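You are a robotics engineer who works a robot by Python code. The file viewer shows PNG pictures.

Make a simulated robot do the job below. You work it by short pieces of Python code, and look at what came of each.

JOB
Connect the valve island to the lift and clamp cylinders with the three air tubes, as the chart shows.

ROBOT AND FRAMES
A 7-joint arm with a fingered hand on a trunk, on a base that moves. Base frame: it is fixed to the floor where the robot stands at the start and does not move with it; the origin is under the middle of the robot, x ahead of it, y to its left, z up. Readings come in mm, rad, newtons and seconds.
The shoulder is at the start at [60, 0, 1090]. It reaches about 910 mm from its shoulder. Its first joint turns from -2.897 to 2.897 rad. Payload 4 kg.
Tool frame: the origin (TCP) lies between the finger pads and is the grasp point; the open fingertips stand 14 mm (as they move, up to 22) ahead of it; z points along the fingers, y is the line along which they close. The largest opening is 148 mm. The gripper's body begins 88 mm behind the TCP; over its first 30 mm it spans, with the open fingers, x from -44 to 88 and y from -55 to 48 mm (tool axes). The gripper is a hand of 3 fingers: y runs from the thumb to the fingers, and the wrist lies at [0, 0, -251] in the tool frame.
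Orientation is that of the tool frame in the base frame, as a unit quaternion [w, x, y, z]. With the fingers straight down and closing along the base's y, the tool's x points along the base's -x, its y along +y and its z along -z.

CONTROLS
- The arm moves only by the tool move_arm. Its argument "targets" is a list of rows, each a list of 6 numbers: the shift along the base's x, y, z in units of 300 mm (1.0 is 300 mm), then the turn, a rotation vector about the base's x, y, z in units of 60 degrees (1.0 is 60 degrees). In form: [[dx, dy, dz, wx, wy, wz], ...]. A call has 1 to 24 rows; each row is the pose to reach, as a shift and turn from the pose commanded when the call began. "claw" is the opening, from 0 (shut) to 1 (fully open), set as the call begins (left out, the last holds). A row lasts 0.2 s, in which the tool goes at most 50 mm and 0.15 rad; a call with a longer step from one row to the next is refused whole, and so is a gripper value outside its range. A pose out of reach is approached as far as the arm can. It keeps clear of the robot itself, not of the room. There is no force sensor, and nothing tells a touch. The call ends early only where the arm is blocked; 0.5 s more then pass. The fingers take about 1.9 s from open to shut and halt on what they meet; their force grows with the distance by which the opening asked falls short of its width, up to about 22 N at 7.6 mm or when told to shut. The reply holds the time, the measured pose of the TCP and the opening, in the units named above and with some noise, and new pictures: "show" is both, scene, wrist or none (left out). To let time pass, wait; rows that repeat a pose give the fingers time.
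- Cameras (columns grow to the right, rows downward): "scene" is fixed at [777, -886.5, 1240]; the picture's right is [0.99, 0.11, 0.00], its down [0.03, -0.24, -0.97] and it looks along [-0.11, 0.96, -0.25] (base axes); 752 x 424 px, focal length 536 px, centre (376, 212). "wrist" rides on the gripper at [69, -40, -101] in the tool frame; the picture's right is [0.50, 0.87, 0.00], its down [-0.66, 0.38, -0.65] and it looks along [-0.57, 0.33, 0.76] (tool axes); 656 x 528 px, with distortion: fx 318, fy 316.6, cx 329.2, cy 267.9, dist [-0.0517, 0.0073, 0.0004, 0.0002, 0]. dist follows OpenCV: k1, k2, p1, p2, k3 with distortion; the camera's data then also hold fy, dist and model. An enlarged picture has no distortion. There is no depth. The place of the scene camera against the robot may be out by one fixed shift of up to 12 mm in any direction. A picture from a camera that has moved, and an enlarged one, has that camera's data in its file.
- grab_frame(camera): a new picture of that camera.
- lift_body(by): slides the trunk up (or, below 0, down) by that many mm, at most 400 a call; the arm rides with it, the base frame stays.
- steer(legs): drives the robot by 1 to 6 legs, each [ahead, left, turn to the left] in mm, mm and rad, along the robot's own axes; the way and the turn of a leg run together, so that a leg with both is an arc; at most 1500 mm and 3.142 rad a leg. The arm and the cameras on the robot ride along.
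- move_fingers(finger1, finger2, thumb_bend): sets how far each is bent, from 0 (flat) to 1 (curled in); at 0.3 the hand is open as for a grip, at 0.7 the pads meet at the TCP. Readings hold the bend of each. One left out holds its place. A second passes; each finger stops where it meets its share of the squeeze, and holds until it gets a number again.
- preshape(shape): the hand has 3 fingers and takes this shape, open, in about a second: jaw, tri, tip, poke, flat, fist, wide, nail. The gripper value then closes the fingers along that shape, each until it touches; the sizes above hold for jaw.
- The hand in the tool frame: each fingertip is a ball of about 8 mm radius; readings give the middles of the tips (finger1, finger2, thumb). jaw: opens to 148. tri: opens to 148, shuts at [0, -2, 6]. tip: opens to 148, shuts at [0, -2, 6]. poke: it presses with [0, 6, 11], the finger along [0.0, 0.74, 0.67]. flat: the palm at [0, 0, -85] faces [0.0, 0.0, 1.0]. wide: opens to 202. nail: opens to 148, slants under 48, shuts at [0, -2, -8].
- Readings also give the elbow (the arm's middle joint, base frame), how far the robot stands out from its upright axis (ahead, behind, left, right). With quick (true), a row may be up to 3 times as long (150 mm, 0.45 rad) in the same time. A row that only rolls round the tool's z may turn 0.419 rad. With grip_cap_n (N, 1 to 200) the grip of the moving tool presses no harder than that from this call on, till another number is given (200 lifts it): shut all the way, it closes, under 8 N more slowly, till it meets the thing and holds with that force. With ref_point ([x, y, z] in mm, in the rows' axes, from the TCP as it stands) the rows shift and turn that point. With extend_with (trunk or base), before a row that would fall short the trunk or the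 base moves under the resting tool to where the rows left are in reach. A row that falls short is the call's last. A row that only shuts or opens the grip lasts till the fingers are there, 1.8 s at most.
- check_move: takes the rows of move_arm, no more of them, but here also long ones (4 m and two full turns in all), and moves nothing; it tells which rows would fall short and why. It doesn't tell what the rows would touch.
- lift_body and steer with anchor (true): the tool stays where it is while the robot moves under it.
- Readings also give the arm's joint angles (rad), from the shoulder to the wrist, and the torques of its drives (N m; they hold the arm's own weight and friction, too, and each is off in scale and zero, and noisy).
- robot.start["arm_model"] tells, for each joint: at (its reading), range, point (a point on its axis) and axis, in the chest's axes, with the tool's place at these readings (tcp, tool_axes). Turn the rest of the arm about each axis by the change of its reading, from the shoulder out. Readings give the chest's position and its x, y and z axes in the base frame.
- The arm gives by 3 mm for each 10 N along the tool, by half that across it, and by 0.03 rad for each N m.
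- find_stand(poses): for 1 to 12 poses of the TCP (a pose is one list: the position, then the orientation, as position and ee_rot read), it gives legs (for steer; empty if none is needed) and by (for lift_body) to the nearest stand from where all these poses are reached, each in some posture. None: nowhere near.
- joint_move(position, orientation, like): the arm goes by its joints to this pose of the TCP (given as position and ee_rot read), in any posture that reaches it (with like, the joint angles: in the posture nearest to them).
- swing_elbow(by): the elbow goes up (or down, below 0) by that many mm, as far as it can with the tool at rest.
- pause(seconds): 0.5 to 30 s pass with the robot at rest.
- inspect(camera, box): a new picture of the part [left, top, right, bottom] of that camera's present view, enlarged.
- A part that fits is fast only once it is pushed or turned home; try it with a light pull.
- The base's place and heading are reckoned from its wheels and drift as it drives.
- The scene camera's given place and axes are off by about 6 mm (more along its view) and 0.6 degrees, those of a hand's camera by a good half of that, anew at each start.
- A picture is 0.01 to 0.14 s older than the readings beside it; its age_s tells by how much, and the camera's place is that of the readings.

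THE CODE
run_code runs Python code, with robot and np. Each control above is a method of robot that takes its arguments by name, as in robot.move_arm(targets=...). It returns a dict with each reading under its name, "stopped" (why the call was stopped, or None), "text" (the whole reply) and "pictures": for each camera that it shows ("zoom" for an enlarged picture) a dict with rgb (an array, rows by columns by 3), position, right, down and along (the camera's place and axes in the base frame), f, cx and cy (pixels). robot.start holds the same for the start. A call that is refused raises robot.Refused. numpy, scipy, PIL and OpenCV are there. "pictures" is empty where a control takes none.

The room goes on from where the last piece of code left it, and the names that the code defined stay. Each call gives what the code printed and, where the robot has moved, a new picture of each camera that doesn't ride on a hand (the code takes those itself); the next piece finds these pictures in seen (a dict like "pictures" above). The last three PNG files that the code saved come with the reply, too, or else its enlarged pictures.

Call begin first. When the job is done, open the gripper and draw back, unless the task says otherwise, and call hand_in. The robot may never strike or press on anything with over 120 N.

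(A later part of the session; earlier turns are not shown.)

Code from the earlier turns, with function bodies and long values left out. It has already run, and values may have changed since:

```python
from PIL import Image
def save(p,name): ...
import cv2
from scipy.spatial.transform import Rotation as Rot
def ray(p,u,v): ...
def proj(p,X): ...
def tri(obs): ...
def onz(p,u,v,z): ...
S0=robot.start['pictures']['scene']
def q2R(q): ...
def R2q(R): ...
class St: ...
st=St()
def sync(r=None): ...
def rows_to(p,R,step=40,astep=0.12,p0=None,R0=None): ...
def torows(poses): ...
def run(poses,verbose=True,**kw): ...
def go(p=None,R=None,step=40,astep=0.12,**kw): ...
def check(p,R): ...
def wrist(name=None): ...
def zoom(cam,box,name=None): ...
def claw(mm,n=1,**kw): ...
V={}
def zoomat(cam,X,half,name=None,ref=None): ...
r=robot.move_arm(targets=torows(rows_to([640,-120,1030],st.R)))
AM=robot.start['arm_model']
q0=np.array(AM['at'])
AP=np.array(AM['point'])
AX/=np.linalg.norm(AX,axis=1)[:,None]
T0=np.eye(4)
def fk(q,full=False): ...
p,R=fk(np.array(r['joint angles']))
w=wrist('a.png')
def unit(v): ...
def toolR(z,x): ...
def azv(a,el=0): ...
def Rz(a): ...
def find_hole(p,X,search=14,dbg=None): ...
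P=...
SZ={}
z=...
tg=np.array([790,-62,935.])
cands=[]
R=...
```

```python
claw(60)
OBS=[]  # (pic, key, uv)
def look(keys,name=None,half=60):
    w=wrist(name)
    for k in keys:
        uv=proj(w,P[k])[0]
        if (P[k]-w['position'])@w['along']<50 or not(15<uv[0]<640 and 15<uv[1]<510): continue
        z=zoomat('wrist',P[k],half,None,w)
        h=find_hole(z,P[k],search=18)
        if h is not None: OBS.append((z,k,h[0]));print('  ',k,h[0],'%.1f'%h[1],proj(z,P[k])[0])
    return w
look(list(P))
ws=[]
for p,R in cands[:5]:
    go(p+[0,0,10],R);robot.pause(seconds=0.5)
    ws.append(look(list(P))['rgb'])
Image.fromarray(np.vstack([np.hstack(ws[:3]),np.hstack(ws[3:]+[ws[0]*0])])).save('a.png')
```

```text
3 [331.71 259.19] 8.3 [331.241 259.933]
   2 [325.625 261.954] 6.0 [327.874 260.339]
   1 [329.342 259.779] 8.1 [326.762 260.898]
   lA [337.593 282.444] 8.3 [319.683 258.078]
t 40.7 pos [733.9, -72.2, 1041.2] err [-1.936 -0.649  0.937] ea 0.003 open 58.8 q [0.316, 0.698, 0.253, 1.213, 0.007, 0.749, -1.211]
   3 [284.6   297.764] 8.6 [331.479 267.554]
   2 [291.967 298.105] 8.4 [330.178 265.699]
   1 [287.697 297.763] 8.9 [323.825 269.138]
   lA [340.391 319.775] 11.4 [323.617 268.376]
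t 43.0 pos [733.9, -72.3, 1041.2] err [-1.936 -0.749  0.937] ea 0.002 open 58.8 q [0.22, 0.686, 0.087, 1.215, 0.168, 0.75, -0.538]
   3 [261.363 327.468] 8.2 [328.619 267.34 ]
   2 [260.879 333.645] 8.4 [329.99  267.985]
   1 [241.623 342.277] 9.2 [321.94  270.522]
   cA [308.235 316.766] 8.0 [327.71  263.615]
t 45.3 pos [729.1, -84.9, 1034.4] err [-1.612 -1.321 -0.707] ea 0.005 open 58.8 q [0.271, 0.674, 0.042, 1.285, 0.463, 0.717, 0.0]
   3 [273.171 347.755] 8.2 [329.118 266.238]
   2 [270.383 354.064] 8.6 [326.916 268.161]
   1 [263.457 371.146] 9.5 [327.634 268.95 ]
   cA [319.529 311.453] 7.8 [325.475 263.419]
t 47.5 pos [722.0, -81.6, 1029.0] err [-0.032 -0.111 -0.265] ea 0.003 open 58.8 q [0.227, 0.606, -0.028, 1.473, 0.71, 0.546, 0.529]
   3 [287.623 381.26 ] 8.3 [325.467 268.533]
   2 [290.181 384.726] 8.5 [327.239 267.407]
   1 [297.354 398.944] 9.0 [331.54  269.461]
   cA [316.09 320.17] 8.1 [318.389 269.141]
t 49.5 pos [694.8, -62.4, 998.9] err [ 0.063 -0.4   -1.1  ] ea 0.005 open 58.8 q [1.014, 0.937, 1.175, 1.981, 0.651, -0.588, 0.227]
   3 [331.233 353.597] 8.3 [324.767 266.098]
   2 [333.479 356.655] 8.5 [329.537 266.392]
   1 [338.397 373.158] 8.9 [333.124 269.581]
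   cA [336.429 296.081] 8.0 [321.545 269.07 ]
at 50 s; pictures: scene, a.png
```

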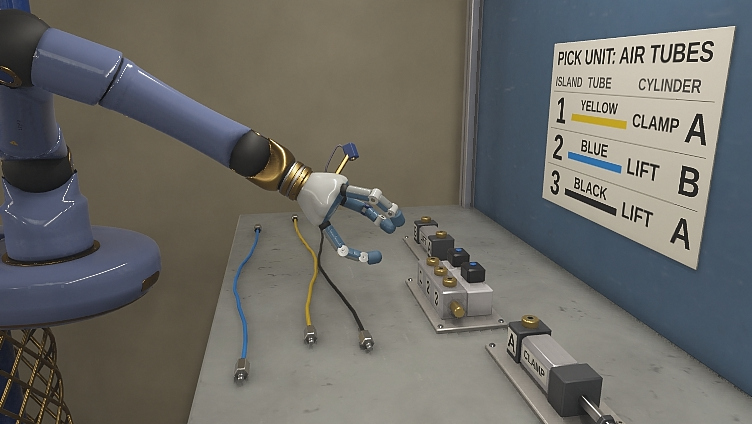

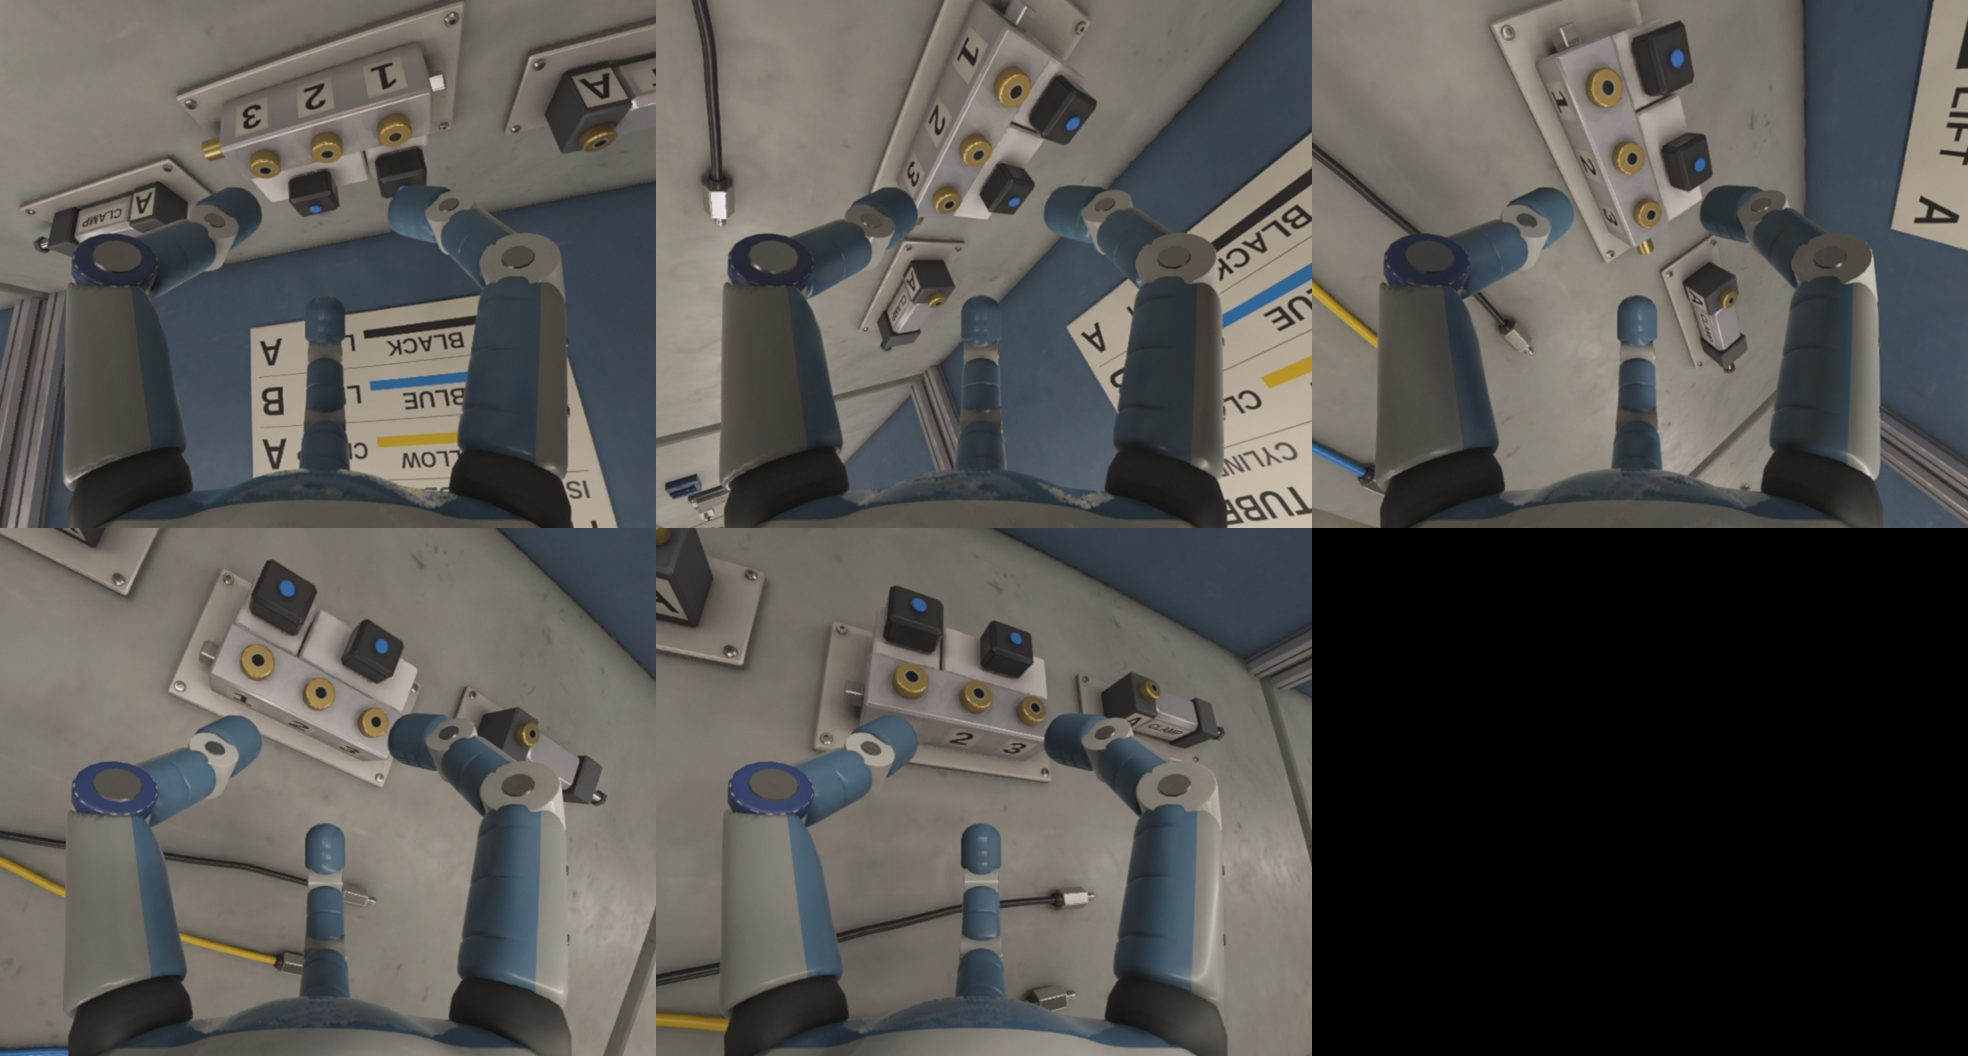

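```python
from scipy.optimize import least_squares
def camR(p):
    M=np.stack([p['right'],p['down'],p['along']],1);U,_,Vt=np.linalg.svd(M);return U@Vt
def corr(p,c):
    R=camR(p);q=dict(p);q['position']=np.array(p['position'])+R@c[:3];R2=R@Rot.from_rotvec(c[3:6]).as_matrix()
    q['right'],q['down'],q['along']=R2[:,0],R2[:,1],R2[:,2];return q
def bundle(obs,keys):
    def res(x):
        c=x[:6];out=[c[:3]/3*0.4,c[3:]/0.006*0.4]
        for p,k,uv in obs:
            X=x[6+3*keys.index(k):][:3];q=corr(p,c);d=(X-q['position'])@q['along']
            out.append((proj(q,X)[0]-uv)*d/p['f'])
        return np.concatenate(out)
    s=least_squares(res,np.r_[np.zeros(6),np.concatenate([P[k] for k in keys])],loss='soft_l1',f_scale=0.7,x_scale=np.r_[1,1,1,.003,.003,.003,np.ones(3*len(keys))])
    return s
del OBS[1]
keys=['3','2','1','cA','lA']
s=bundle(OBS,keys);print(s.x[:6]);print(s.x[6:].reshape(-1,3));
for o,e in zip(OBS,s.fun[6:].reshape(-1,2)): print(o[1],o[0]['position'],e)
print(np.sqrt(np.diag(np.linalg.inv(s.jac.T@s.jac)))*0.4)
```

```text
[ 1.629 -3.435 -7.839 -0.002  0.002  0.006]
[[ 798.477 -106.65   942.833]
 [ 785.111  -61.995  942.729]
 [ 771.641  -17.24   942.694]
 [ 898.721 -231.466  944.168]
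 [ 797.919  159.447  933.569]]
3 [ 570.6 -159.3 1128.9] [-0.205  0.122]
1 [ 570.6 -159.3 1128.9] [ 0.071 -0.001]
lA [ 570.6 -159.3 1128.9] [0.001 0.014]
3 [ 614.8  -80.2 1089.1] [0.069 0.251]
2 [ 614.8  -80.2 1089.1] [-0.001  0.225]
1 [ 614.8  -80.2 1089.1] [-0.07   0.215]
lA [ 614.8  -80.2 1089.1] [-0.005 -0.014]
3 [ 633.7  -26.  1104.3] [ 0.167 -0.467]
2 [ 633.7  -26.  1104.3] [ 0.267 -0.564]
1 [ 633.7  -26.  1104.3] [ 0.399 -0.725]
cA [ 633.7  -26.  1104.3] [ 0.308 -0.11 ]
3 [ 671.3  -26.2 1133.4] [-0.656  0.735]
2 [ 671.3  -26.2 1133.4] [-0.638  0.768]
1 [ 671.3  -26.2 1133.4] [-0.704  0.686]
cA [ 671.3  -26.2 1133.4] [-0.526  0.41 ]
3 [ 697.9  -48.1 1150.9] [ 0.052 -0.456]
2 [ 697.9  -48.1 1150.9] [ 0.119 -0.546]
1 [ 697.9  -48.1 1150.9] [ 0.125 -0.596]
cA [ 697.9  -48.1 1150.9] [ 0.097 -0.329]
3 [ 638.8  -23.5 1109.9] [-0.012  0.108]
2 [ 638.8  -23.5 1109.9] [0.198 0.072]
1 [ 638.8  -23.5 1109.9] [0.42  0.077]
cA [ 638.8  -23.5 1109.9] [0.059 0.055]
[ 0.582  0.783  0.691  0.002  0.002  0.002  0.635  0.267  0.794  0.734  0.226  0.898  0.709  0.311  0.808  1.495  1.334  1.101  9.593 12.223  7.516]
at 50 s; pictures: none, as the robot has not moved
```

```python
CW=s.x[:6].copy()
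for i,k in enumerate(keys[:4]): P[k]=s.x[6+3*i:9+3*i].copy()
P['lA']=np.array([788,136,944.]);P['lB']=np.array([756,250,944.])
def look(keys,name=None,half=60,quiet=False):
    w=wrist(name);wc=corr(w,CW)
    for k in keys:
        uv=proj(wc,P[k])[0]
        if (P[k]-w['position'])@w['along']<50 or not(15<uv[0]<640 and 15<uv[1]<510): continue
        z=zoomat('wrist',P[k],half,None,wc)
        h=find_hole(corr(z,CW),P[k],search=15)
        if h is not None and h[1]>7:
            OBS.append((z,k,h[0]))
            if not quiet: print('  ',k,h[0],'%.1f'%h[1],proj(corr(z,CW),P[k])[0])
    return wc
def tiltR(xa,zd): return Rot.align_vectors([zd],[[0,0,-1]])[0].as_matrix()@toolR([0,0,-1],azv(xa))
ws=[];WS=[]
go([690,-40,1060],tiltR(30,azv(16,-50)))
tg=np.array([772,195,944.])
for xa,zd in [(40,azv(25,-45)),(90,azv(30,-55)),(150,azv(30,-60)),(200,azv(20,-62))]:
    go(tg-135*zd,tiltR(xa,zd));robot.pause(seconds=0.5)
    w=look(list(P));WS.append(w);ws.append(w['rgb'])
for p,xa in [([500,250,1080],200),([450,300,1050],260)]:
    go(p,tiltR(xa,[0,0,-1]));robot.pause(seconds=0.5)
    w=look(list(P));WS.append(w);ws.append(w['rgb'])
Image.fromarray(np.vstack([np.hstack(ws[:3]),np.hstack(ws[3:])])).save('a.png')
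```

```text
t 51.6 pos [689.1, -41.4, 1060.8] err [-0.9 -1.4  0.8] ea 0.003 open 58.8 q [0.072, 0.459, -0.143, 1.62, 0.742, 0.536, 0.323]
t 53.1 pos [685.5, 153.7, 1039.9] err [ 0.016 -0.957  0.441] ea 0.004 open 58.8 q [-0.154, 0.471, 0.019, 1.716, 0.785, 0.258, 0.344]
   2 [329.235 273.628] 8.1 [324.271 257.79 ]
   1 [329.928 275.979] 7.9 [324.189 258.532]
   lA [301.411 245.655] 8.4 [325.37  265.448]
   lB [313.226 284.032] 9.5 [329.902 269.823]
t 55.7 pos [704.6, 155.3, 1054.4] err [-0.341 -0.984 -0.186] ea 0.004 open 58.8 q [-0.188, 0.579, -0.044, 1.388, 0.393, 0.632, -0.093]
   3 [324.946 265.475] 8.3 [335.33  259.125]
   2 [323.497 266.781] 8.3 [334.395 258.208]
   1 [322.038 270.045] 8.4 [334.337 258.961]
   cA [326.115 260.28 ] 8.1 [333.558 259.378]
   lA [320.289 233.41 ] 8.2 [329.908 264.731]
   lB [294.467 267.834] 10.0 [327.571 269.392]
t 58.5 pos [714.2, 160.6, 1060.2] err [ 0.657 -0.65  -0.713] ea 0.006 open 58.8 q [-0.096, 0.658, 0.141, 1.201, 0.11, 0.799, -0.922]
   1 [126.228 253.271] 11.8 [154.834 264.614]
   lA [360.565 236.201] 8.3 [332.744 266.421]
   lB [323.161 238.909] 9.1 [325.551 268.348]
t 61.0 pos [711.9, 172.8, 1063.8] err [-0.544 -0.523  0.602] ea 0.005 open 58.8 q [-0.093, 0.675, 0.258, 1.162, -0.155, 0.836, -1.588]
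   lA [388.024 275.508] 8.9 [335.854 270.198]
   lB [351.357 243.82 ] 8.4 [326.746 265.571]
t 63.3 pos [498.3, 250.3, 1079.5] err [-1.7  0.3 -0.5] ea 0.007 open 58.8 q [-0.319, 0.476, 0.293, 1.354, -0.138, 1.333, -1.3]
   lA [203.306 271.276] 10.1 [180.488 264.269]
t 65.9 pos [449.6, 300.7, 1050.5] err [-0.4  0.7  0.5] ea 0.008 open 58.8 q [-0.318, 0.478, 0.482, 1.485, -0.234, 1.239, -2.138]
at 66 s; pictures: scene, a.png
```

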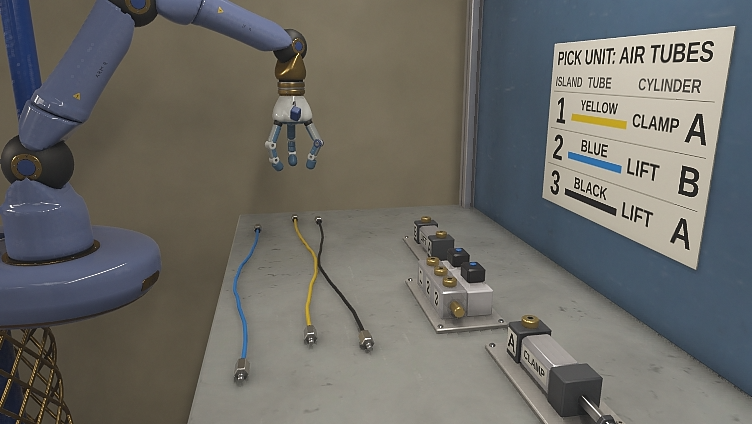

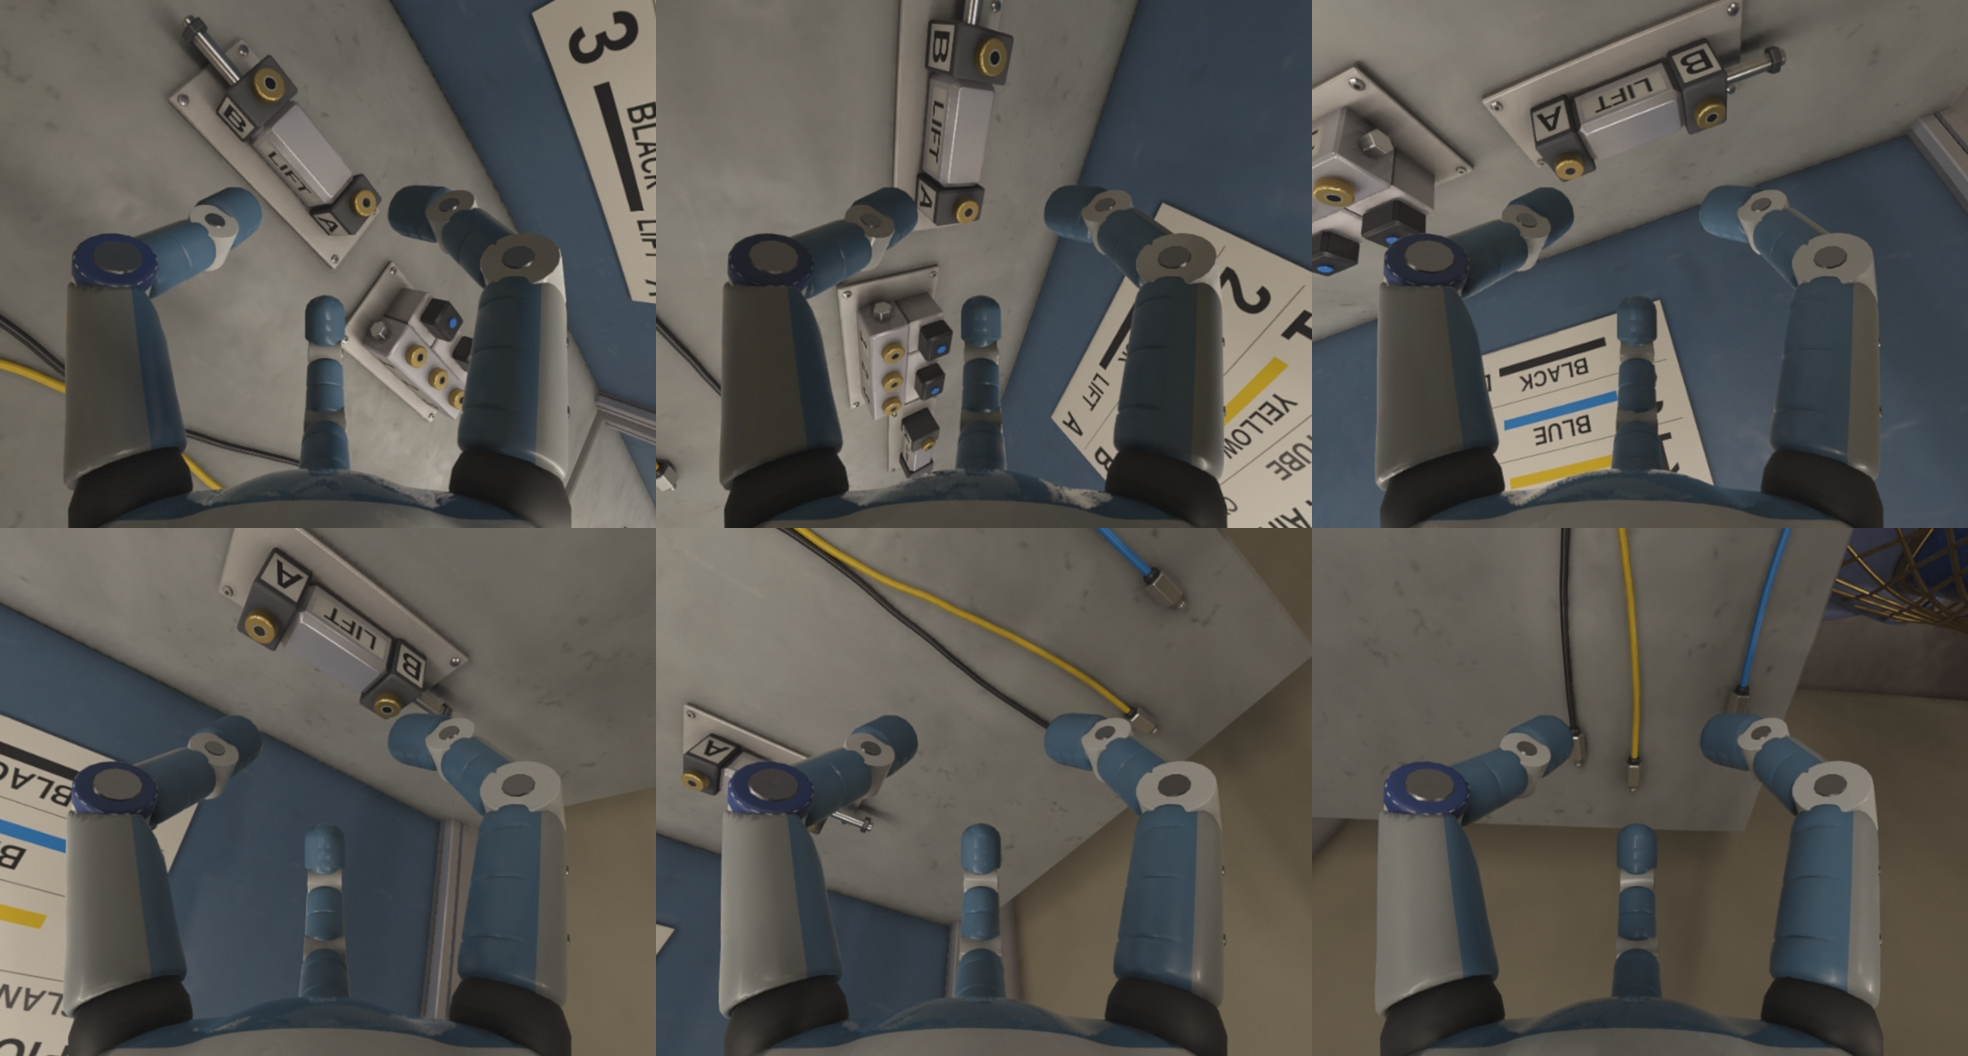

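```python
SOBS=[(SZ[k],k,find_hole(SZ[k],{'3':[811.2,-103.2,935],'2':[796.7,-58.6,935],'1':[783.3,-12.9,935],'cA':[904,-228,935.],'lA':[790,138,936.],'lB':[757,252,936.]}[k])[0]) for k in SZ]
keys=['3','2','1','cA','lA','lB']
def bundle2(obs,sobs,keys):
    def res(x):
        c=x[:6];cs=x[6:12];out=[c[:3]/np.array([3,3,5])*0.4,c[3:]/0.006*0.4,cs[:3]/10*0.4,cs[3:]/0.01*0.4]
        for ob,cc,wt in((obs,c,1),(sobs,cs,2)):
          for p,k,uv in ob:
            X=x[12+3*keys.index(k):][:3];q=corr(p,cc);d=(X-q['position'])@q['along']
            out.append((proj(q,X)[0]-uv)*d/p['f']*wt*min(1,200/d if wt==1 else 1))
        return np.concatenate(out)
    return least_squares(res,np.r_[CW,np.zeros(6),np.concatenate([P[k] for k in keys])],loss='soft_l1',f_scale=0.7,x_scale=np.r_[1,1,1,.003,.003,.003,1,1,1,.003,.003,.003,np.ones(3*len(keys))])
s=bundle2(OBS,SOBS,keys);print(s.x[:6],s.x[6:12]);print(s.x[12:].reshape(-1,3));
for o,e in zip(OBS+SOBS,s.fun[12:].reshape(-1,2)): print(o[1],o[0]['position'],e)
CW=s.x[:6].copy();CS=s.x[6:12].copy()
for i,k in enumerate(keys): P[k]=s.x[12+3*i:15+3*i].copy()
claw(148)
w=corr(wrist('a.png'),CW)
V['f0']=zoomat('wrist',[440,395,888],70,'b.png',w)
V['s_x']=zoomat('scene',[520,140,888],63,'c.png',corr(S0,CS))
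```

```text
[ 1.416 -3.049 -6.16   0.     0.004  0.002] [ 0.825 -9.663  3.898 -0.006 -0.006 -0.004]
[[ 797.552 -106.202  943.843]
 [ 784.013  -62.232  943.969]
 [ 770.395  -18.074  943.841]
 [ 898.504 -230.256  944.057]
 [ 783.955  140.927  944.197]
 [ 750.728  247.232  944.535]]
3 [ 570.6 -159.3 1128.9] [-0.318  0.505]
1 [ 570.6 -159.3 1128.9] [-0.175  0.449]
lA [ 570.6 -159.3 1128.9] [-0.054  0.344]
3 [ 614.8  -80.2 1089.1] [ 0.243 -0.141]
2 [ 614.8  -80.2 1089.1] [ 0.134 -0.019]
1 [ 614.8  -80.2 1089.1] [ 0.18  -0.145]
lA [ 614.8  -80.2 1089.1] [ 0.024 -0.072]
3 [ 633.7  -26.  1104.3] [ 0.09  -0.598]
2 [ 633.7  -26.  1104.3] [ 0.151 -0.609]
1 [ 633.7  -26.  1104.3] [ 0.233 -0.965]
cA [ 633.7  -26.  1104.3] [ 0.082 -0.318]
3 [ 671.3  -26.2 1133.4] [-0.627  0.524]
2 [ 671.3  -26.2 1133.4] [-0.667  0.748]
1 [ 671.3  -26.2 1133.4] [-0.924  0.678]
cA [ 671.3  -26.2 1133.4] [-0.357  0.184]
3 [ 697.9  -48.1 1150.9] [ 0.028 -0.312]
2 [ 697.9  -48.1 1150.9] [ 0.163 -0.323]
1 [ 697.9  -48.1 1150.9] [ 0.079 -0.325]
cA [ 697.9  -48.1 1150.9] [ 0.12  -0.198]
3 [ 638.8  -23.5 1109.9] [ 0.371 -0.048]
2 [ 638.8  -23.5 1109.9] [ 0.765 -0.105]
1 [ 638.8  -23.5 1109.9] [ 0.951 -0.044]
cA [ 638.8  -23.5 1109.9] [0.025 0.131]
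2 [ 631.   190.8 1151.5] [-0.416 -0.248]
1 [ 631.   190.8 1151.5] [-0.513 -0.237]
lA [ 631.   190.8 1151.5] [-0.498  0.302]
lB [ 631.   190.8 1151.5] [-0.33   1.235]
3 [ 614.8  193.9 1136.2] [0.208 0.108]
2 [ 614.8  193.9 1136.2] [0.164 0.129]
1 [ 614.8  193.9 1136.2] [ 0.146 -0.039]
cA [ 614.8  193.9 1136.2] [0.155 0.183]
lA [ 614.8  193.9 1136.2] [ 0.355 -0.271]
lB [ 614.8  193.9 1136.2] [ 0.338 -0.427]
1 [ 597.8  139.4 1113.6] [-0.095  0.506]
lA [ 597.8  139.4 1113.6] [0.146 0.262]
lB [ 597.8  139.4 1113.6] [0.023 0.1  ]
lA [ 623.3   99.3 1119.8] [-0.629  0.169]
lB [ 623.3   99.3 1119.8] [-0.42   0.206]
lA [ 447.1  189.7 1182.4] [ 0.201 -1.007]
3 [ 777.  -886.5 1240. ] [-0.043  0.061]
2 [ 777.  -886.5 1240. ] [ 0.036 -0.087]
1 [ 777.  -886.5 1240. ] [0.021 0.004]
cA [ 777.  -886.5 1240. ] [ 0.019 -0.023]
lA [ 777.  -886.5 1240. ] [-0.05   0.021]
lB [ 777.  -886.5 1240. ] [0.018 0.017]
at 68 s; pictures: scene, a.png, b.png, c.png
```

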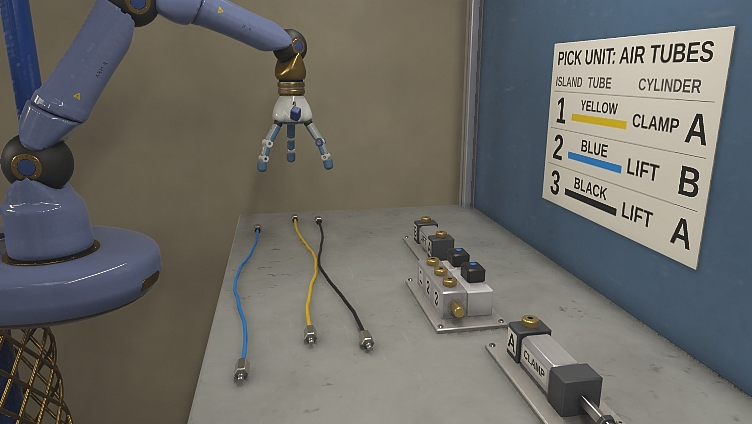

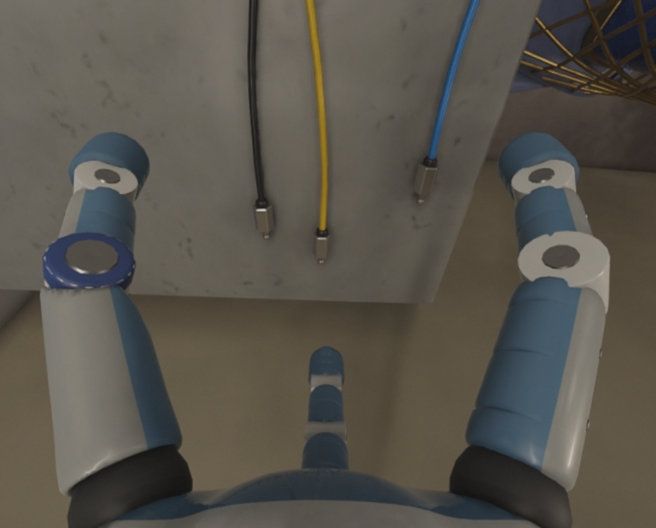

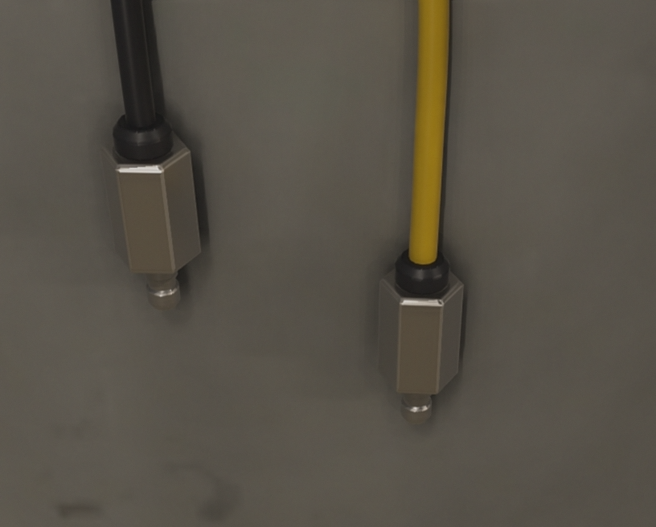

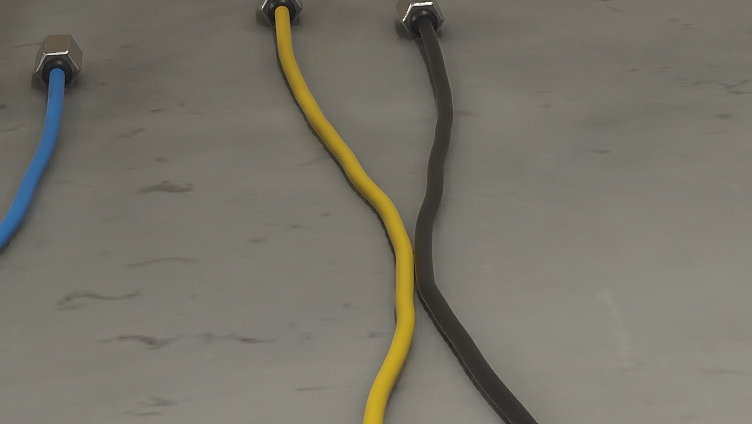

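```python
go([450,100,1130],tiltR(200,[0,0,-1]))
go([420,-200,1150],tiltR(120,[0,0,-1]))
ws=[]
ws.append(corr(wrist(),CW))
go([280,-400,1150],tiltR(60,[0,0,-1]))
ws.append(corr(wrist(),CW))
go([280,-400,1150],tiltR(0,[0,0,-1]))
ws.append(corr(wrist(),CW))
Image.fromarray(np.hstack([w['rgb'] for w in ws])).save('a.png')
print(st.r['text'])
```

```text
t 70.3 pos [449.8, 100.2, 1130.7] err [-0.2  0.2  0.7] ea 0.007 open 147.5 q [-0.031, 0.133, 0.244, 1.674, -0.033, 1.342, -1.634]
t 73.3 pos [418.7, -201.0, 1150.0] err [-1.3 -1.   0. ] ea 0.000 open 147.5 q [0.361, 0.15, -0.169, 1.588, 0.024, 1.405, -1.056]
t 75.6 pos [280.7, -399.7, 1149.7] err [ 0.7  0.3 -0.3] ea 0.002 open 147.5 q [0.709, 0.318, -0.482, 1.4, 0.148, 1.461, -0.661]
t 77.7 pos [278.8, -400.6, 1150.8] err [-1.2 -0.6  0.8] ea 0.008 open 147.5 q [0.593, 0.34, -0.646, 1.398, 0.204, 1.47, 0.346]
time_s: 77.7
position: [278.8, -400.6, 1150.8]
ee_rot: [0.0, 1.0, -0.004, 0.001]
opening: 147.5
shape: jaw
bend: [0.3, 0.3, 0.3]
fingertips: [[70.2, 41.0, 5.6], [-70.6, 41.3, 6.1], [-0.6, -82.3, 6.4]]
joint angles: [0.593, 0.34, -0.646, 1.398, 0.204, 1.47, 0.346]
joint torques: [-0.32, -11.83, -2.07, -6.06, -0.04, -0.11, 0.0]
elbow: [165.4, -98.6, 1393.8]
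joints allow a turn about the tool's z of: [3.316, -3.491]
trunk travel left (down, up): [-525.0, 65.0]
robot x, y, heading: [2.2, -0.5, -0.006]
stands out: [374.0, 285.0, 328.0, 454.0]
chest position: [-0.5, 0.2, 1089.5]
chest axes: [[1.0, 0.0, -0.0001], [0.0, 1.0, 0.0001], [0.0001, -0.0001, 1.0]]
at 78 s; pictures: scene, a.png
```

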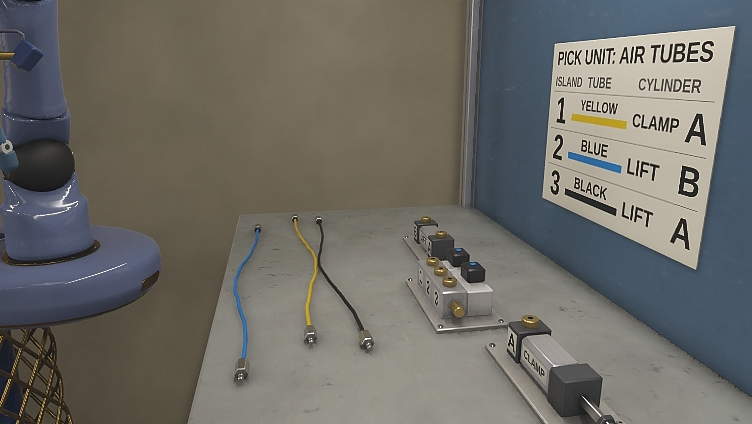

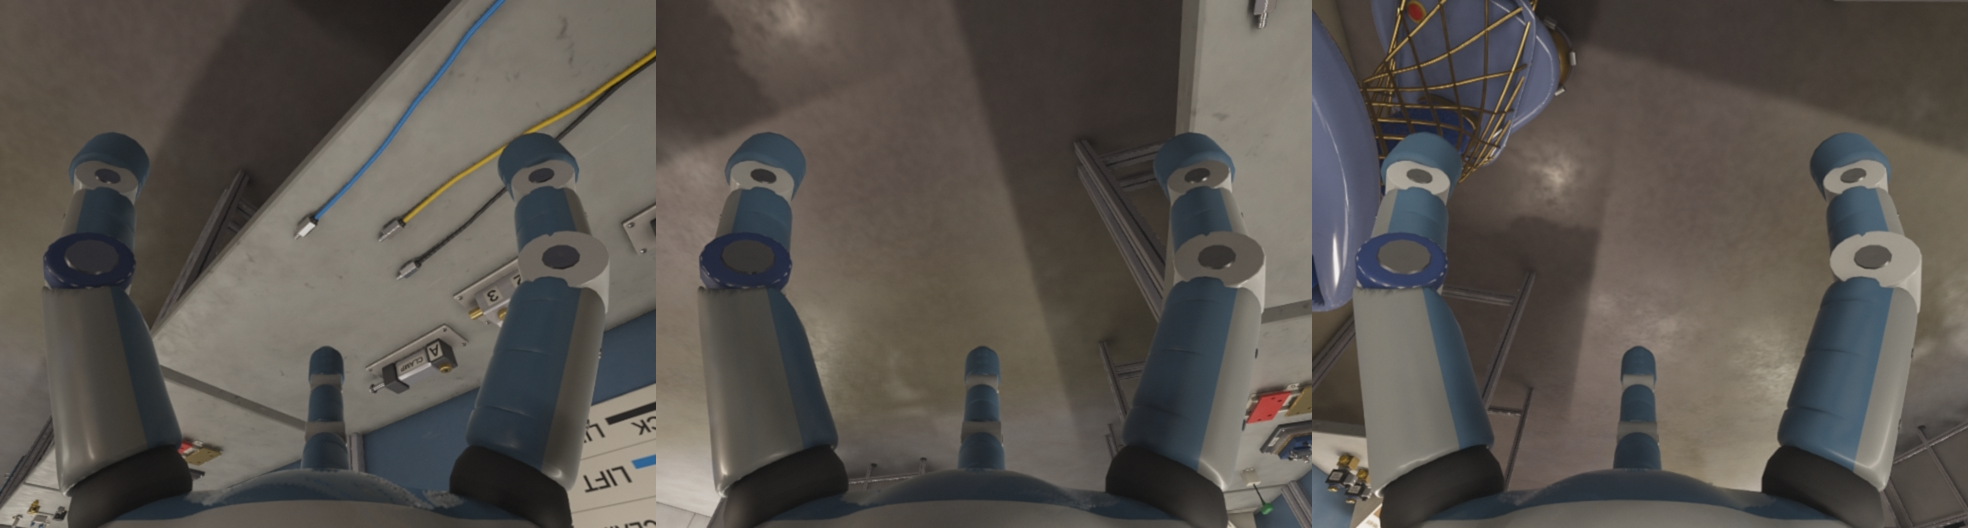

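```python
N=unit([0.956,0.294,0]);U=np.array([-N[1],N[0],0]);Z=np.array([0,0,1.])
for uv in [(420,0),(300,166),(160,330)]:
    X=onz(ws[0],*uv,880);print('edge',X,X@N,X@U)
X=onz(ws[2],222,272,0);print('leg behind',X,X@N,X@U)
go([420,-200,1150],tiltR(100,[0,0,-1]))
r=robot.steer(legs=[[66,-86,0]]);print(r['text']);sync()
print({k:v for k,v in r['pictures']['scene'].items() if k!='rgb'})
```

```text
edge [384.614 -81.973 880.   ] 343.5265019800188 -191.4073477759256
edge [ 464.901 -265.872  880.   ] 366.2108301788184 -390.7817866257972
edge [ 599.776 -674.552  880.   ] 374.99764359411535 -821.052576147014
leg behind [-888.332 -419.188    0.   ] -972.3054849126695 -139.54797258391318
t 81.0 pos [420.7, -199.4, 1149.8] err [ 0.7  0.6 -0.2] ea 0.002 open 147.5 q [0.288, 0.159, -0.25, 1.581, 0.035, 1.41, -0.714]
time_s: 82.5
position: [484.7, -286.9, 1149.7]
ee_rot: [-0.001, 0.645, 0.764, -0.001]
opening: 147.5
shape: jaw
bend: [0.3, 0.3, 0.3]
fingertips: [[70.2, 41.0, 5.6], [-70.6, 41.3, 6.1], [-0.6, -82.3, 6.4]]
joint angles: [0.288, 0.157, -0.25, 1.583, 0.037, 1.41, -0.714]
joint torques: [-0.02, -9.52, -0.72, -6.5, -0.04, 0.02, -0.02]
elbow: [206.3, -119.7, 1416.4]
trunk travel left (down, up): [-525.0, 65.0]
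robot x, y, heading: [64.7, -85.4, -0.002]
stands out: [484.0, 342.0, 328.0, 319.0]
chest position: [64.6, -85.4, 1090.3]
chest axes: [[1.0, -0.001, -0.0002], [0.001, 1.0, 0.0003], [0.0002, -0.0003, 1.0]]
{'position': array([ 777. , -886.5, 1240. ]), 'right': array([0.994, 0.113, 0.   ]), 'down': array([ 0.028, -0.244, -0.969]), 'along': array([-0.11 ,  0.963, -0.246]), 'f': 535.8, 'cx': 376.0, 'cy': 212.0, 'age_s': 0.102}
at 83 s; pictures: scene
```

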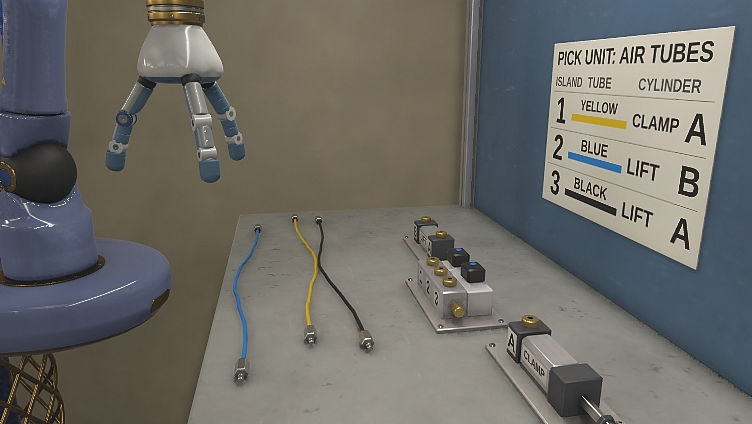

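```python
OLD=list(OBS);OBS=[]
claw(60)
ws=[]
tg=np.array([790,-80,944.])
for tg,xa,zd in [([850,-170,944],100,azv(0,-60)),([850,-170,944],30,azv(0,-50)),([790,-62,944],60,azv(16,-55)),([790,-62,944],10,azv(16,-42)),([770,150,944],30,azv(16,-45)),([770,150,944],120,azv(25,-60)),([790,-62,944],170,azv(16,-65))]:
    go(np.array(tg)-135*zd,tiltR(xa,zd));robot.pause(seconds=0.5)
    w=look(list(P),quiet=True);ws.append(w['rgb'])
print(len(OBS))
def mv(p,t):
    R=Rot.from_rotvec([0,0,t[2]]).as_matrix();q=dict(p)
    q['position']=R@p['position']+[t[0],t[1],0]
    for k in('right','down','along'): q[k]=R@p[k]
    return q
def bundle3():
    def res(x):
        c=x[:6];cs=x[6:12];t=x[12:15];out=[c[:3]/np.array([3,3,5])*0.4,c[3:]/0.006*0.4,cs[:3]/10*0.4,cs[3:]/0.01*0.4]
        for ob,cc,wt,tt in((OLD,c,1,t),(OBS,c,1,None),(SOBS,cs,2,None)):
          for p,k,uv in ob:
            X=x[15+3*keys.index(k):][:3];q=corr(p,cc)
            if tt is not None: q=mv(q,tt)
            d=(X-q['position'])@q['along']
            out.append((proj(q,X)[0]-uv)*d/p['f']*wt*min(1,200/d if wt==1 else 1))
        return np.concatenate(out)
    return least_squares(res,np.r_[CW,CS,0,0,0,np.concatenate([P[k] for k in keys])],loss='soft_l1',f_scale=0.7,x_scale=np.r_[1,1,1,.003,.003,.003,1,1,1,.003,.003,.003,1,1,.003,np.ones(3*len(keys))])
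s=bundle3();print(s.x[:6],s.x[6:12],s.x[12:15]);print(s.x[15:].reshape(-1,3));
E=s.fun[12:].reshape(-1,2)
for o,e in zip(OBS+SOBS,E[len(OLD):]): print(o[1],o[0]['position'],e)
CW=s.x[:6].copy();CS=s.x[6:12].copy()
for i,k in enumerate(keys): P[k]=s.x[15+3*i:18+3*i].copy()
SC=corr(S0,CS)
def zw(X,half=55,name=None,ref=None):
    return corr(zoomat('wrist',X,half,name,ref if ref is not None else corr(wrist(),CW)),CW)
def zs(X,half=63,name=None): return corr(zoomat('scene',X,half,name,SC),CS)
Kp=onz(SC,367,342,890);print(Kp)
go(Kp+[0,0,90],tiltR(125,[0,0,-1]));robot.pause(seconds=0.5)
V['k1']=zw(Kp,55,'a.png');V['ks']=zs(Kp,63,'b.png')
go(Kp+[0,0,90],tiltR(50,[0,0,-1]));robot.pause(seconds=0.5)
V['k2']=zw(Kp,55,'c.png')
```

```text
t 87.6 pos [781.7, -169.5, 1061.8] err [-0.8    0.5    0.887] ea 0.004 open 60.5 q [0.096, 0.6, -0.098, 1.297, 0.209, 0.74, -0.463]
t 90.8 pos [762.1, -170.8, 1048.0] err [-1.124 -0.8    0.584] ea 0.002 open 60.5 q [0.002, 0.483, -0.237, 1.628, 0.6, 0.403, 0.393]
t 92.8 pos [715.5, -84.3, 1055.7] err [-0.067 -0.957  1.114] ea 0.002 open 60.5 q [0.009, 0.368, -0.093, 1.728, 0.496, 0.522, 0.07]
t 95.3 pos [693.8, -91.2, 1035.0] err [ 0.238 -1.547  0.667] ea 0.002 open 60.5 q [0.335, 0.307, 0.222, 2.037, 1.478, 0.25, -0.126]
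t 97.4 pos [678.7, 123.8, 1039.2] err [ 0.461  0.112 -0.259] ea 0.004 open 60.5 q [-0.873, 0.38, -0.571, 1.936, 0.845, 0.143, 0.667]
t 100.9 pos [707.5, 120.8, 1061.5] err [-1.324 -0.673  0.587] ea 0.008 open 60.5 q [-0.539, 0.478, -0.311, 1.52, 0.34, 0.667, -0.449]
t 103.4 pos [733.5, -78.8, 1066.4] err [-1.657 -1.074  0.048] ea 0.006 open 60.5 q [-0.024, 0.496, -0.099, 1.421, 0.258, 0.831, -1.592]
25
[ 1.447 -2.669 -6.543  0.002  0.003  0.002] [-0.696 -9.568  3.832 -0.006 -0.005 -0.003] [ 0.013  1.816 -0.002]
[[ 797.079 -106.326  944.028]
 [ 783.642  -62.411  944.196]
 [ 770.049  -18.173  944.173]
 [ 897.861 -230.492  944.143]
 [ 783.897  140.54   944.588]
 [ 750.818  247.055  944.962]]
3 [ 686.  -109.9 1124.3] [-0.062  0.643]
cA [ 686.  -109.9 1124.3] [0.072 0.124]
3 [ 727.4 -103.8 1150.7] [-0.489 -0.81 ]
2 [ 727.4 -103.8 1150.7] [-0.467 -0.868]
cA [ 727.4 -103.8 1150.7] [-0.097 -0.462]
3 [ 655.3  -21.9 1150.8] [-0.439  0.264]
2 [ 655.3  -21.9 1150.8] [-0.338  0.451]
1 [ 655.3  -21.9 1150.8] [-0.447  0.345]
cA [ 655.3  -21.9 1150.8] [-0.444  0.16 ]
3 [ 658.1  -67.1 1156.6] [ 0.4   -0.377]
2 [ 658.1  -67.1 1156.6] [ 0.63  -0.464]
1 [ 658.1  -67.1 1156.6] [ 0.509 -0.571]
cA [ 658.1  -67.1 1156.6] [ 0.353 -0.197]
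2 [ 632.7  166.9 1151.4] [-0.404 -0.177]
1 [ 632.7  166.9 1151.4] [-0.518 -0.248]
lA [ 632.7  166.9 1151.4] [-0.356 -0.243]
lB [ 632.7  166.9 1151.4] [-0.331 -0.196]
lA [ 599.1  140.8 1126. ] [-0.148  0.154]
lB [ 599.1  140.8 1126. ] [-0.327  0.308]
3 [ 625.9 -115.5 1125.6] [-0.026 -0.514]
2 [ 625.9 -115.5 1125.6] [-0.168 -0.402]
1 [ 625.9 -115.5 1125.6] [ 0.014 -0.417]
cA [ 625.9 -115.5 1125.6] [-0.074 -0.395]
lA [ 625.9 -115.5 1125.6] [-0.17  -0.278]
lB [ 625.9 -115.5 1125.6] [-0.125 -0.243]
3 [ 777.  -886.5 1240. ] [-0.069  0.107]
2 [ 777.  -886.5 1240. ] [ 0.08  -0.013]
1 [ 777.  -886.5 1240. ] [-0.019 -0.115]
cA [ 777.  -886.5 1240. ] [ 0.019 -0.046]
lA [ 777.  -886.5 1240. ] [-0.016  0.054]
lB [ 777.  -886.5 1240. ] [0.005 0.006]
[ 684.804 -219.098  890.   ]
t 105.9 pos [683.5, -218.9, 979.6] err [-1.304  0.198 -0.4  ] ea 0.002 open 60.5 q [0.037, 0.785, -0.367, 1.168, 0.272, 1.232, -1.007]
t 108.9 pos [685.1, -219.2, 981.2] err [ 0.296 -0.102  1.2  ] ea 0.002 open 60.5 q [-0.098, 0.843, -0.63, 1.157, 0.475, 1.283, 0.197]
at 109 s; pictures: scene, a.png, b.png, c.png
```

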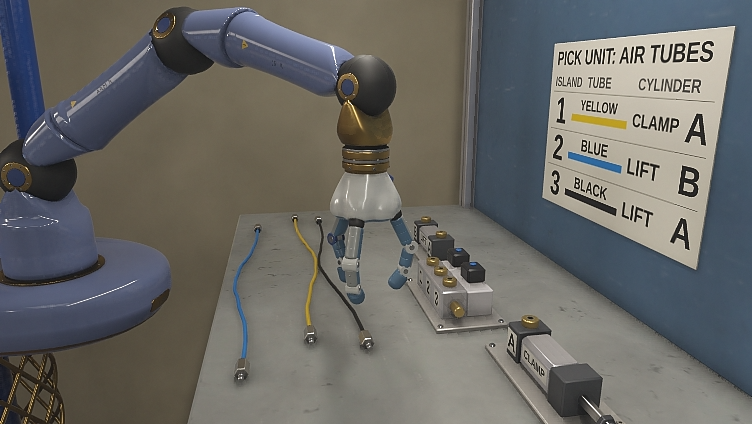

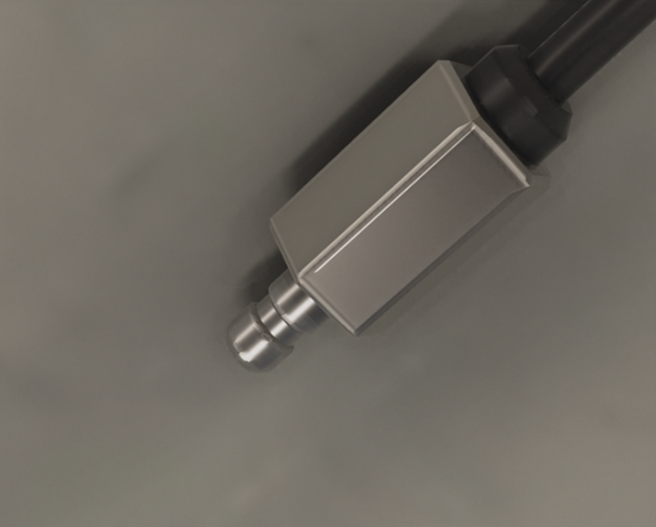

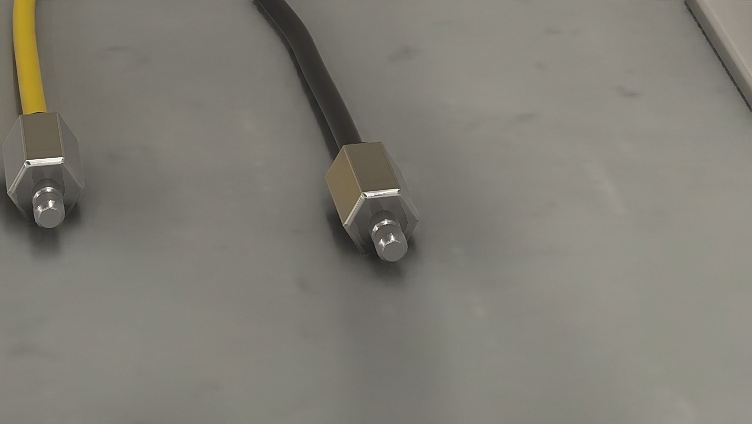

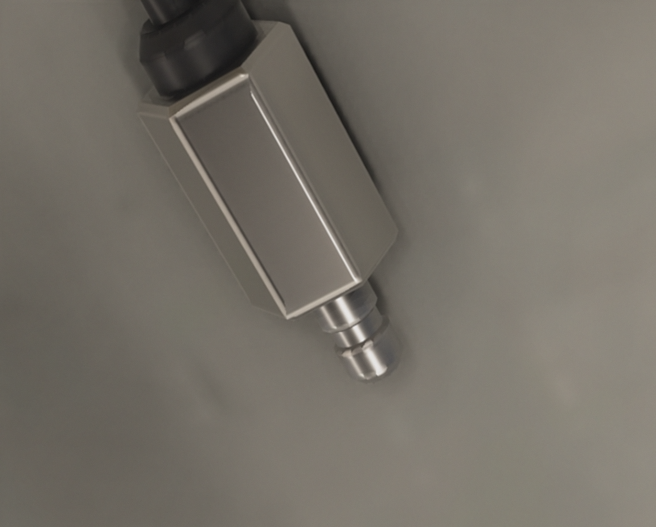

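```python
k1,k2,ks=V['k1'],V['k2'],V['ks']
pts={}
for n,a,b,c in [('fr',(300,277),(287,319),(362,194)),('fw',(356,335),(361,283),(400,191)),('rr',(473,121),(171,117),(343,144)),('rw',(531,186),(247,72),(381,142)),('sfr',(270,220),(251,304),(344,227)),('srr',(441,59),(137,112),(326,176))]:
    X,e=tri([(k1,*a),(k2,*b),(ks,*c)]);pts[n]=X;print(n,X,e)
print(tri([(k2,398,234),(ks,419,219)]))
ax=unit(pts['fr']+pts['fw']-pts['rr']-pts['rw']);print('axis',ax,np.degrees(np.arctan2(ax[1],ax[0])))
for a,b in [('fr','fw'),('rr','rw'),('fr','rr'),('fw','rw'),('sfr','srr'),('fr','sfr'),('rr','srr')]: print(a,b,np.linalg.norm(pts[a]-pts[b]))
X,e=tri([(k1,243,358),(k2,377,373),(ks,393,250)]);print('tip',X,e,(X-(pts['fr']+pts['fw'])/2)@ax)
for p in(k1,k2,ks): print(p['f']/((pts['fr']-p['position'])@p['along']))
# valve geometry from scene zoom
z=corr(SZ['1'],CS)
print('ring top/bottom', proj(z,P['3']),proj(z,P['3']-[0,0,8]), z['f']/((P['3']-z['position'])@z['along']))
```

```text
fr [ 681.264 -221.447  896.082] [0.693 1.245 0.724]
fw [ 689.839 -218.79   896.002] [0.738 1.251 0.706]
rr [ 673.525 -198.235  896.491] [0.599 1.064 0.594]
rw [ 682.185 -195.321  896.161] [0.758 1.333 0.742]
sfr [ 677.06  -222.918  888.14 ] [0.79  1.507 0.858]
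srr [ 669.252 -199.605  888.544] [0.513 1.297 0.879]
(array([ 693.885, -217.528,  887.996]), array([0.834, 0.834]))
axis [ 0.313 -0.95  -0.012] -71.749177666798
fr fw 8.977369772475623
rr rw 9.143798112804799
fr rr 24.4713629842893
fw rw 24.686187392148216
sfr srr 24.58917527216931
fr sfr 9.106090256477152
rr srr 9.125928895847403
tip [ 689.952 -233.057  888.755] [1.017 1.627 0.857] 13.749041321873339
9.371116754328131
9.197019859661237
4.30486893323203
ring top/bottom [[451.907 320.061]] [[450.769 349.266]] 3.9079539945378143
at 109 s; pictures: none, as the robot has not moved
```

```python
z=corr(SZ['1'],CS);i0=mv(corr(V['i0'],CW),s.x[12:15])
def nu(X): return np.array([X@N,X@U,X[2]])
X,e=tri([(z,592,234),(i0,251,408)]);print('button2',X,nu(X-P['3']),e)
X,e=tri([(z,406,405),(i0,133,208)]);print('manif corner front',X,nu(X-P['3']),e)
for n,uv,zz in [('manif back',(553,393),936),('btn1',(504,148),955),('sol2 front near',(563,266),953),('sol2 front far',(522,228),953),('sol2 back',(660,260),953),('sol1 near',(478,176),953),('sol1 far',(441,143),953)]: print(n,nu(onz(z,*uv,zz)-P['3']))
z=corr(SZ['cA'],CS)
for uv in [(242,235),(288,303),(497,283),(428,218)]: print('cap',nu(onz(z,*uv,936)-P['cA']))
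go([600,-330,1150],tiltR(108,[0,0,-1]))
ims=[];HP=[]
for b in [(0.68,0.68,0.58),(0.72,0.72,0.70),(0.6,0.6,0.85),(0.6,0.6,1.0)]:
    r=robot.move_fingers(finger1=b[0],finger2=b[1],thumb_bend=b[2]);r=robot.pause(seconds=0.7);print(r['bend'],r['fingertips'],r['opening'])
    z=zs(st.p+[0,0,35],115);HP.append((z,r));im=z['rgb'].copy()
    R=q2R(r['ee_rot']);p=np.array(r['position'])
    for y in range(-70,71,10):
        for zz in range(-90,21,10):
            uv=proj(z,p+R@[0,y,zz])[0];cv2.circle(im,(int(uv[0]),int(uv[1])),2 if y==0 or zz==0 else 1,(255,0,0),-1)
    for t in r['fingertips']:
        uv=proj(z,p+R@t)[0];cv2.circle(im,(int(uv[0]),int(uv[1])),int(8*z['f']/((p-z['position'])@z['along'])),(0,255,0),1)
    ims.append(im)
Image.fromarray(np.vstack([np.hstack(ims[:2]),np.hstack(ims[2:])])).save('a.png')
```

```text
button2 [833.543 -72.316 956.274] [44.85  21.789 12.246] [0.402 0.402]
manif corner front [ 785.757 -135.256  932.284] [-19.326 -24.324 -11.744] [0.071 0.071]
manif back [ 16.196 -31.696  -8.028]
btn1 [46.853 98.358 10.972]
sol2 front near [32.818  9.604  8.972]
sol2 front far [31.8   38.9    8.972]
sol2 back [59.302  9.406  8.972]
sol1 near [33.648 81.718  8.972]
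sol1 far [ 32.319 111.54    8.972]
cap [-25.384   8.377  -8.143]
cap [-28.934 -22.719  -8.143]
cap [ 18.139 -22.042  -8.143]
cap [18.239  9.024 -8.143]
t 111.7 pos [599.7, -330.8, 1151.0] err [-0.3 -0.8  1. ] ea 0.010 open 60.5 q [0.232, 0.599, -0.473, 0.976, 0.262, 1.616, -0.942]
[0.68, 0.68, 0.57] [[10.1, 6.3, 5.9], [-9.9, 6.5, 5.6], [-0.3, -31.7, 5.7]] 24.2
[0.71, 0.71, 0.7] [[5.4, 3.0, 4.2], [-6.6, 3.1, 4.4], [0.7, -10.2, 6.8]] 0.0
[0.6, 0.6, 0.87] [[22.9, 12.6, 6.6], [-22.8, 13.1, 5.4], [0.1, 17.0, -21.4]] 20.5
[0.6, 0.6, 1.0] [[22.9, 12.6, 6.6], [-22.8, 13.1, 5.4], [0.3, 28.9, -39.2]] 37.5
at 119 s; pictures: scene, a.png
```

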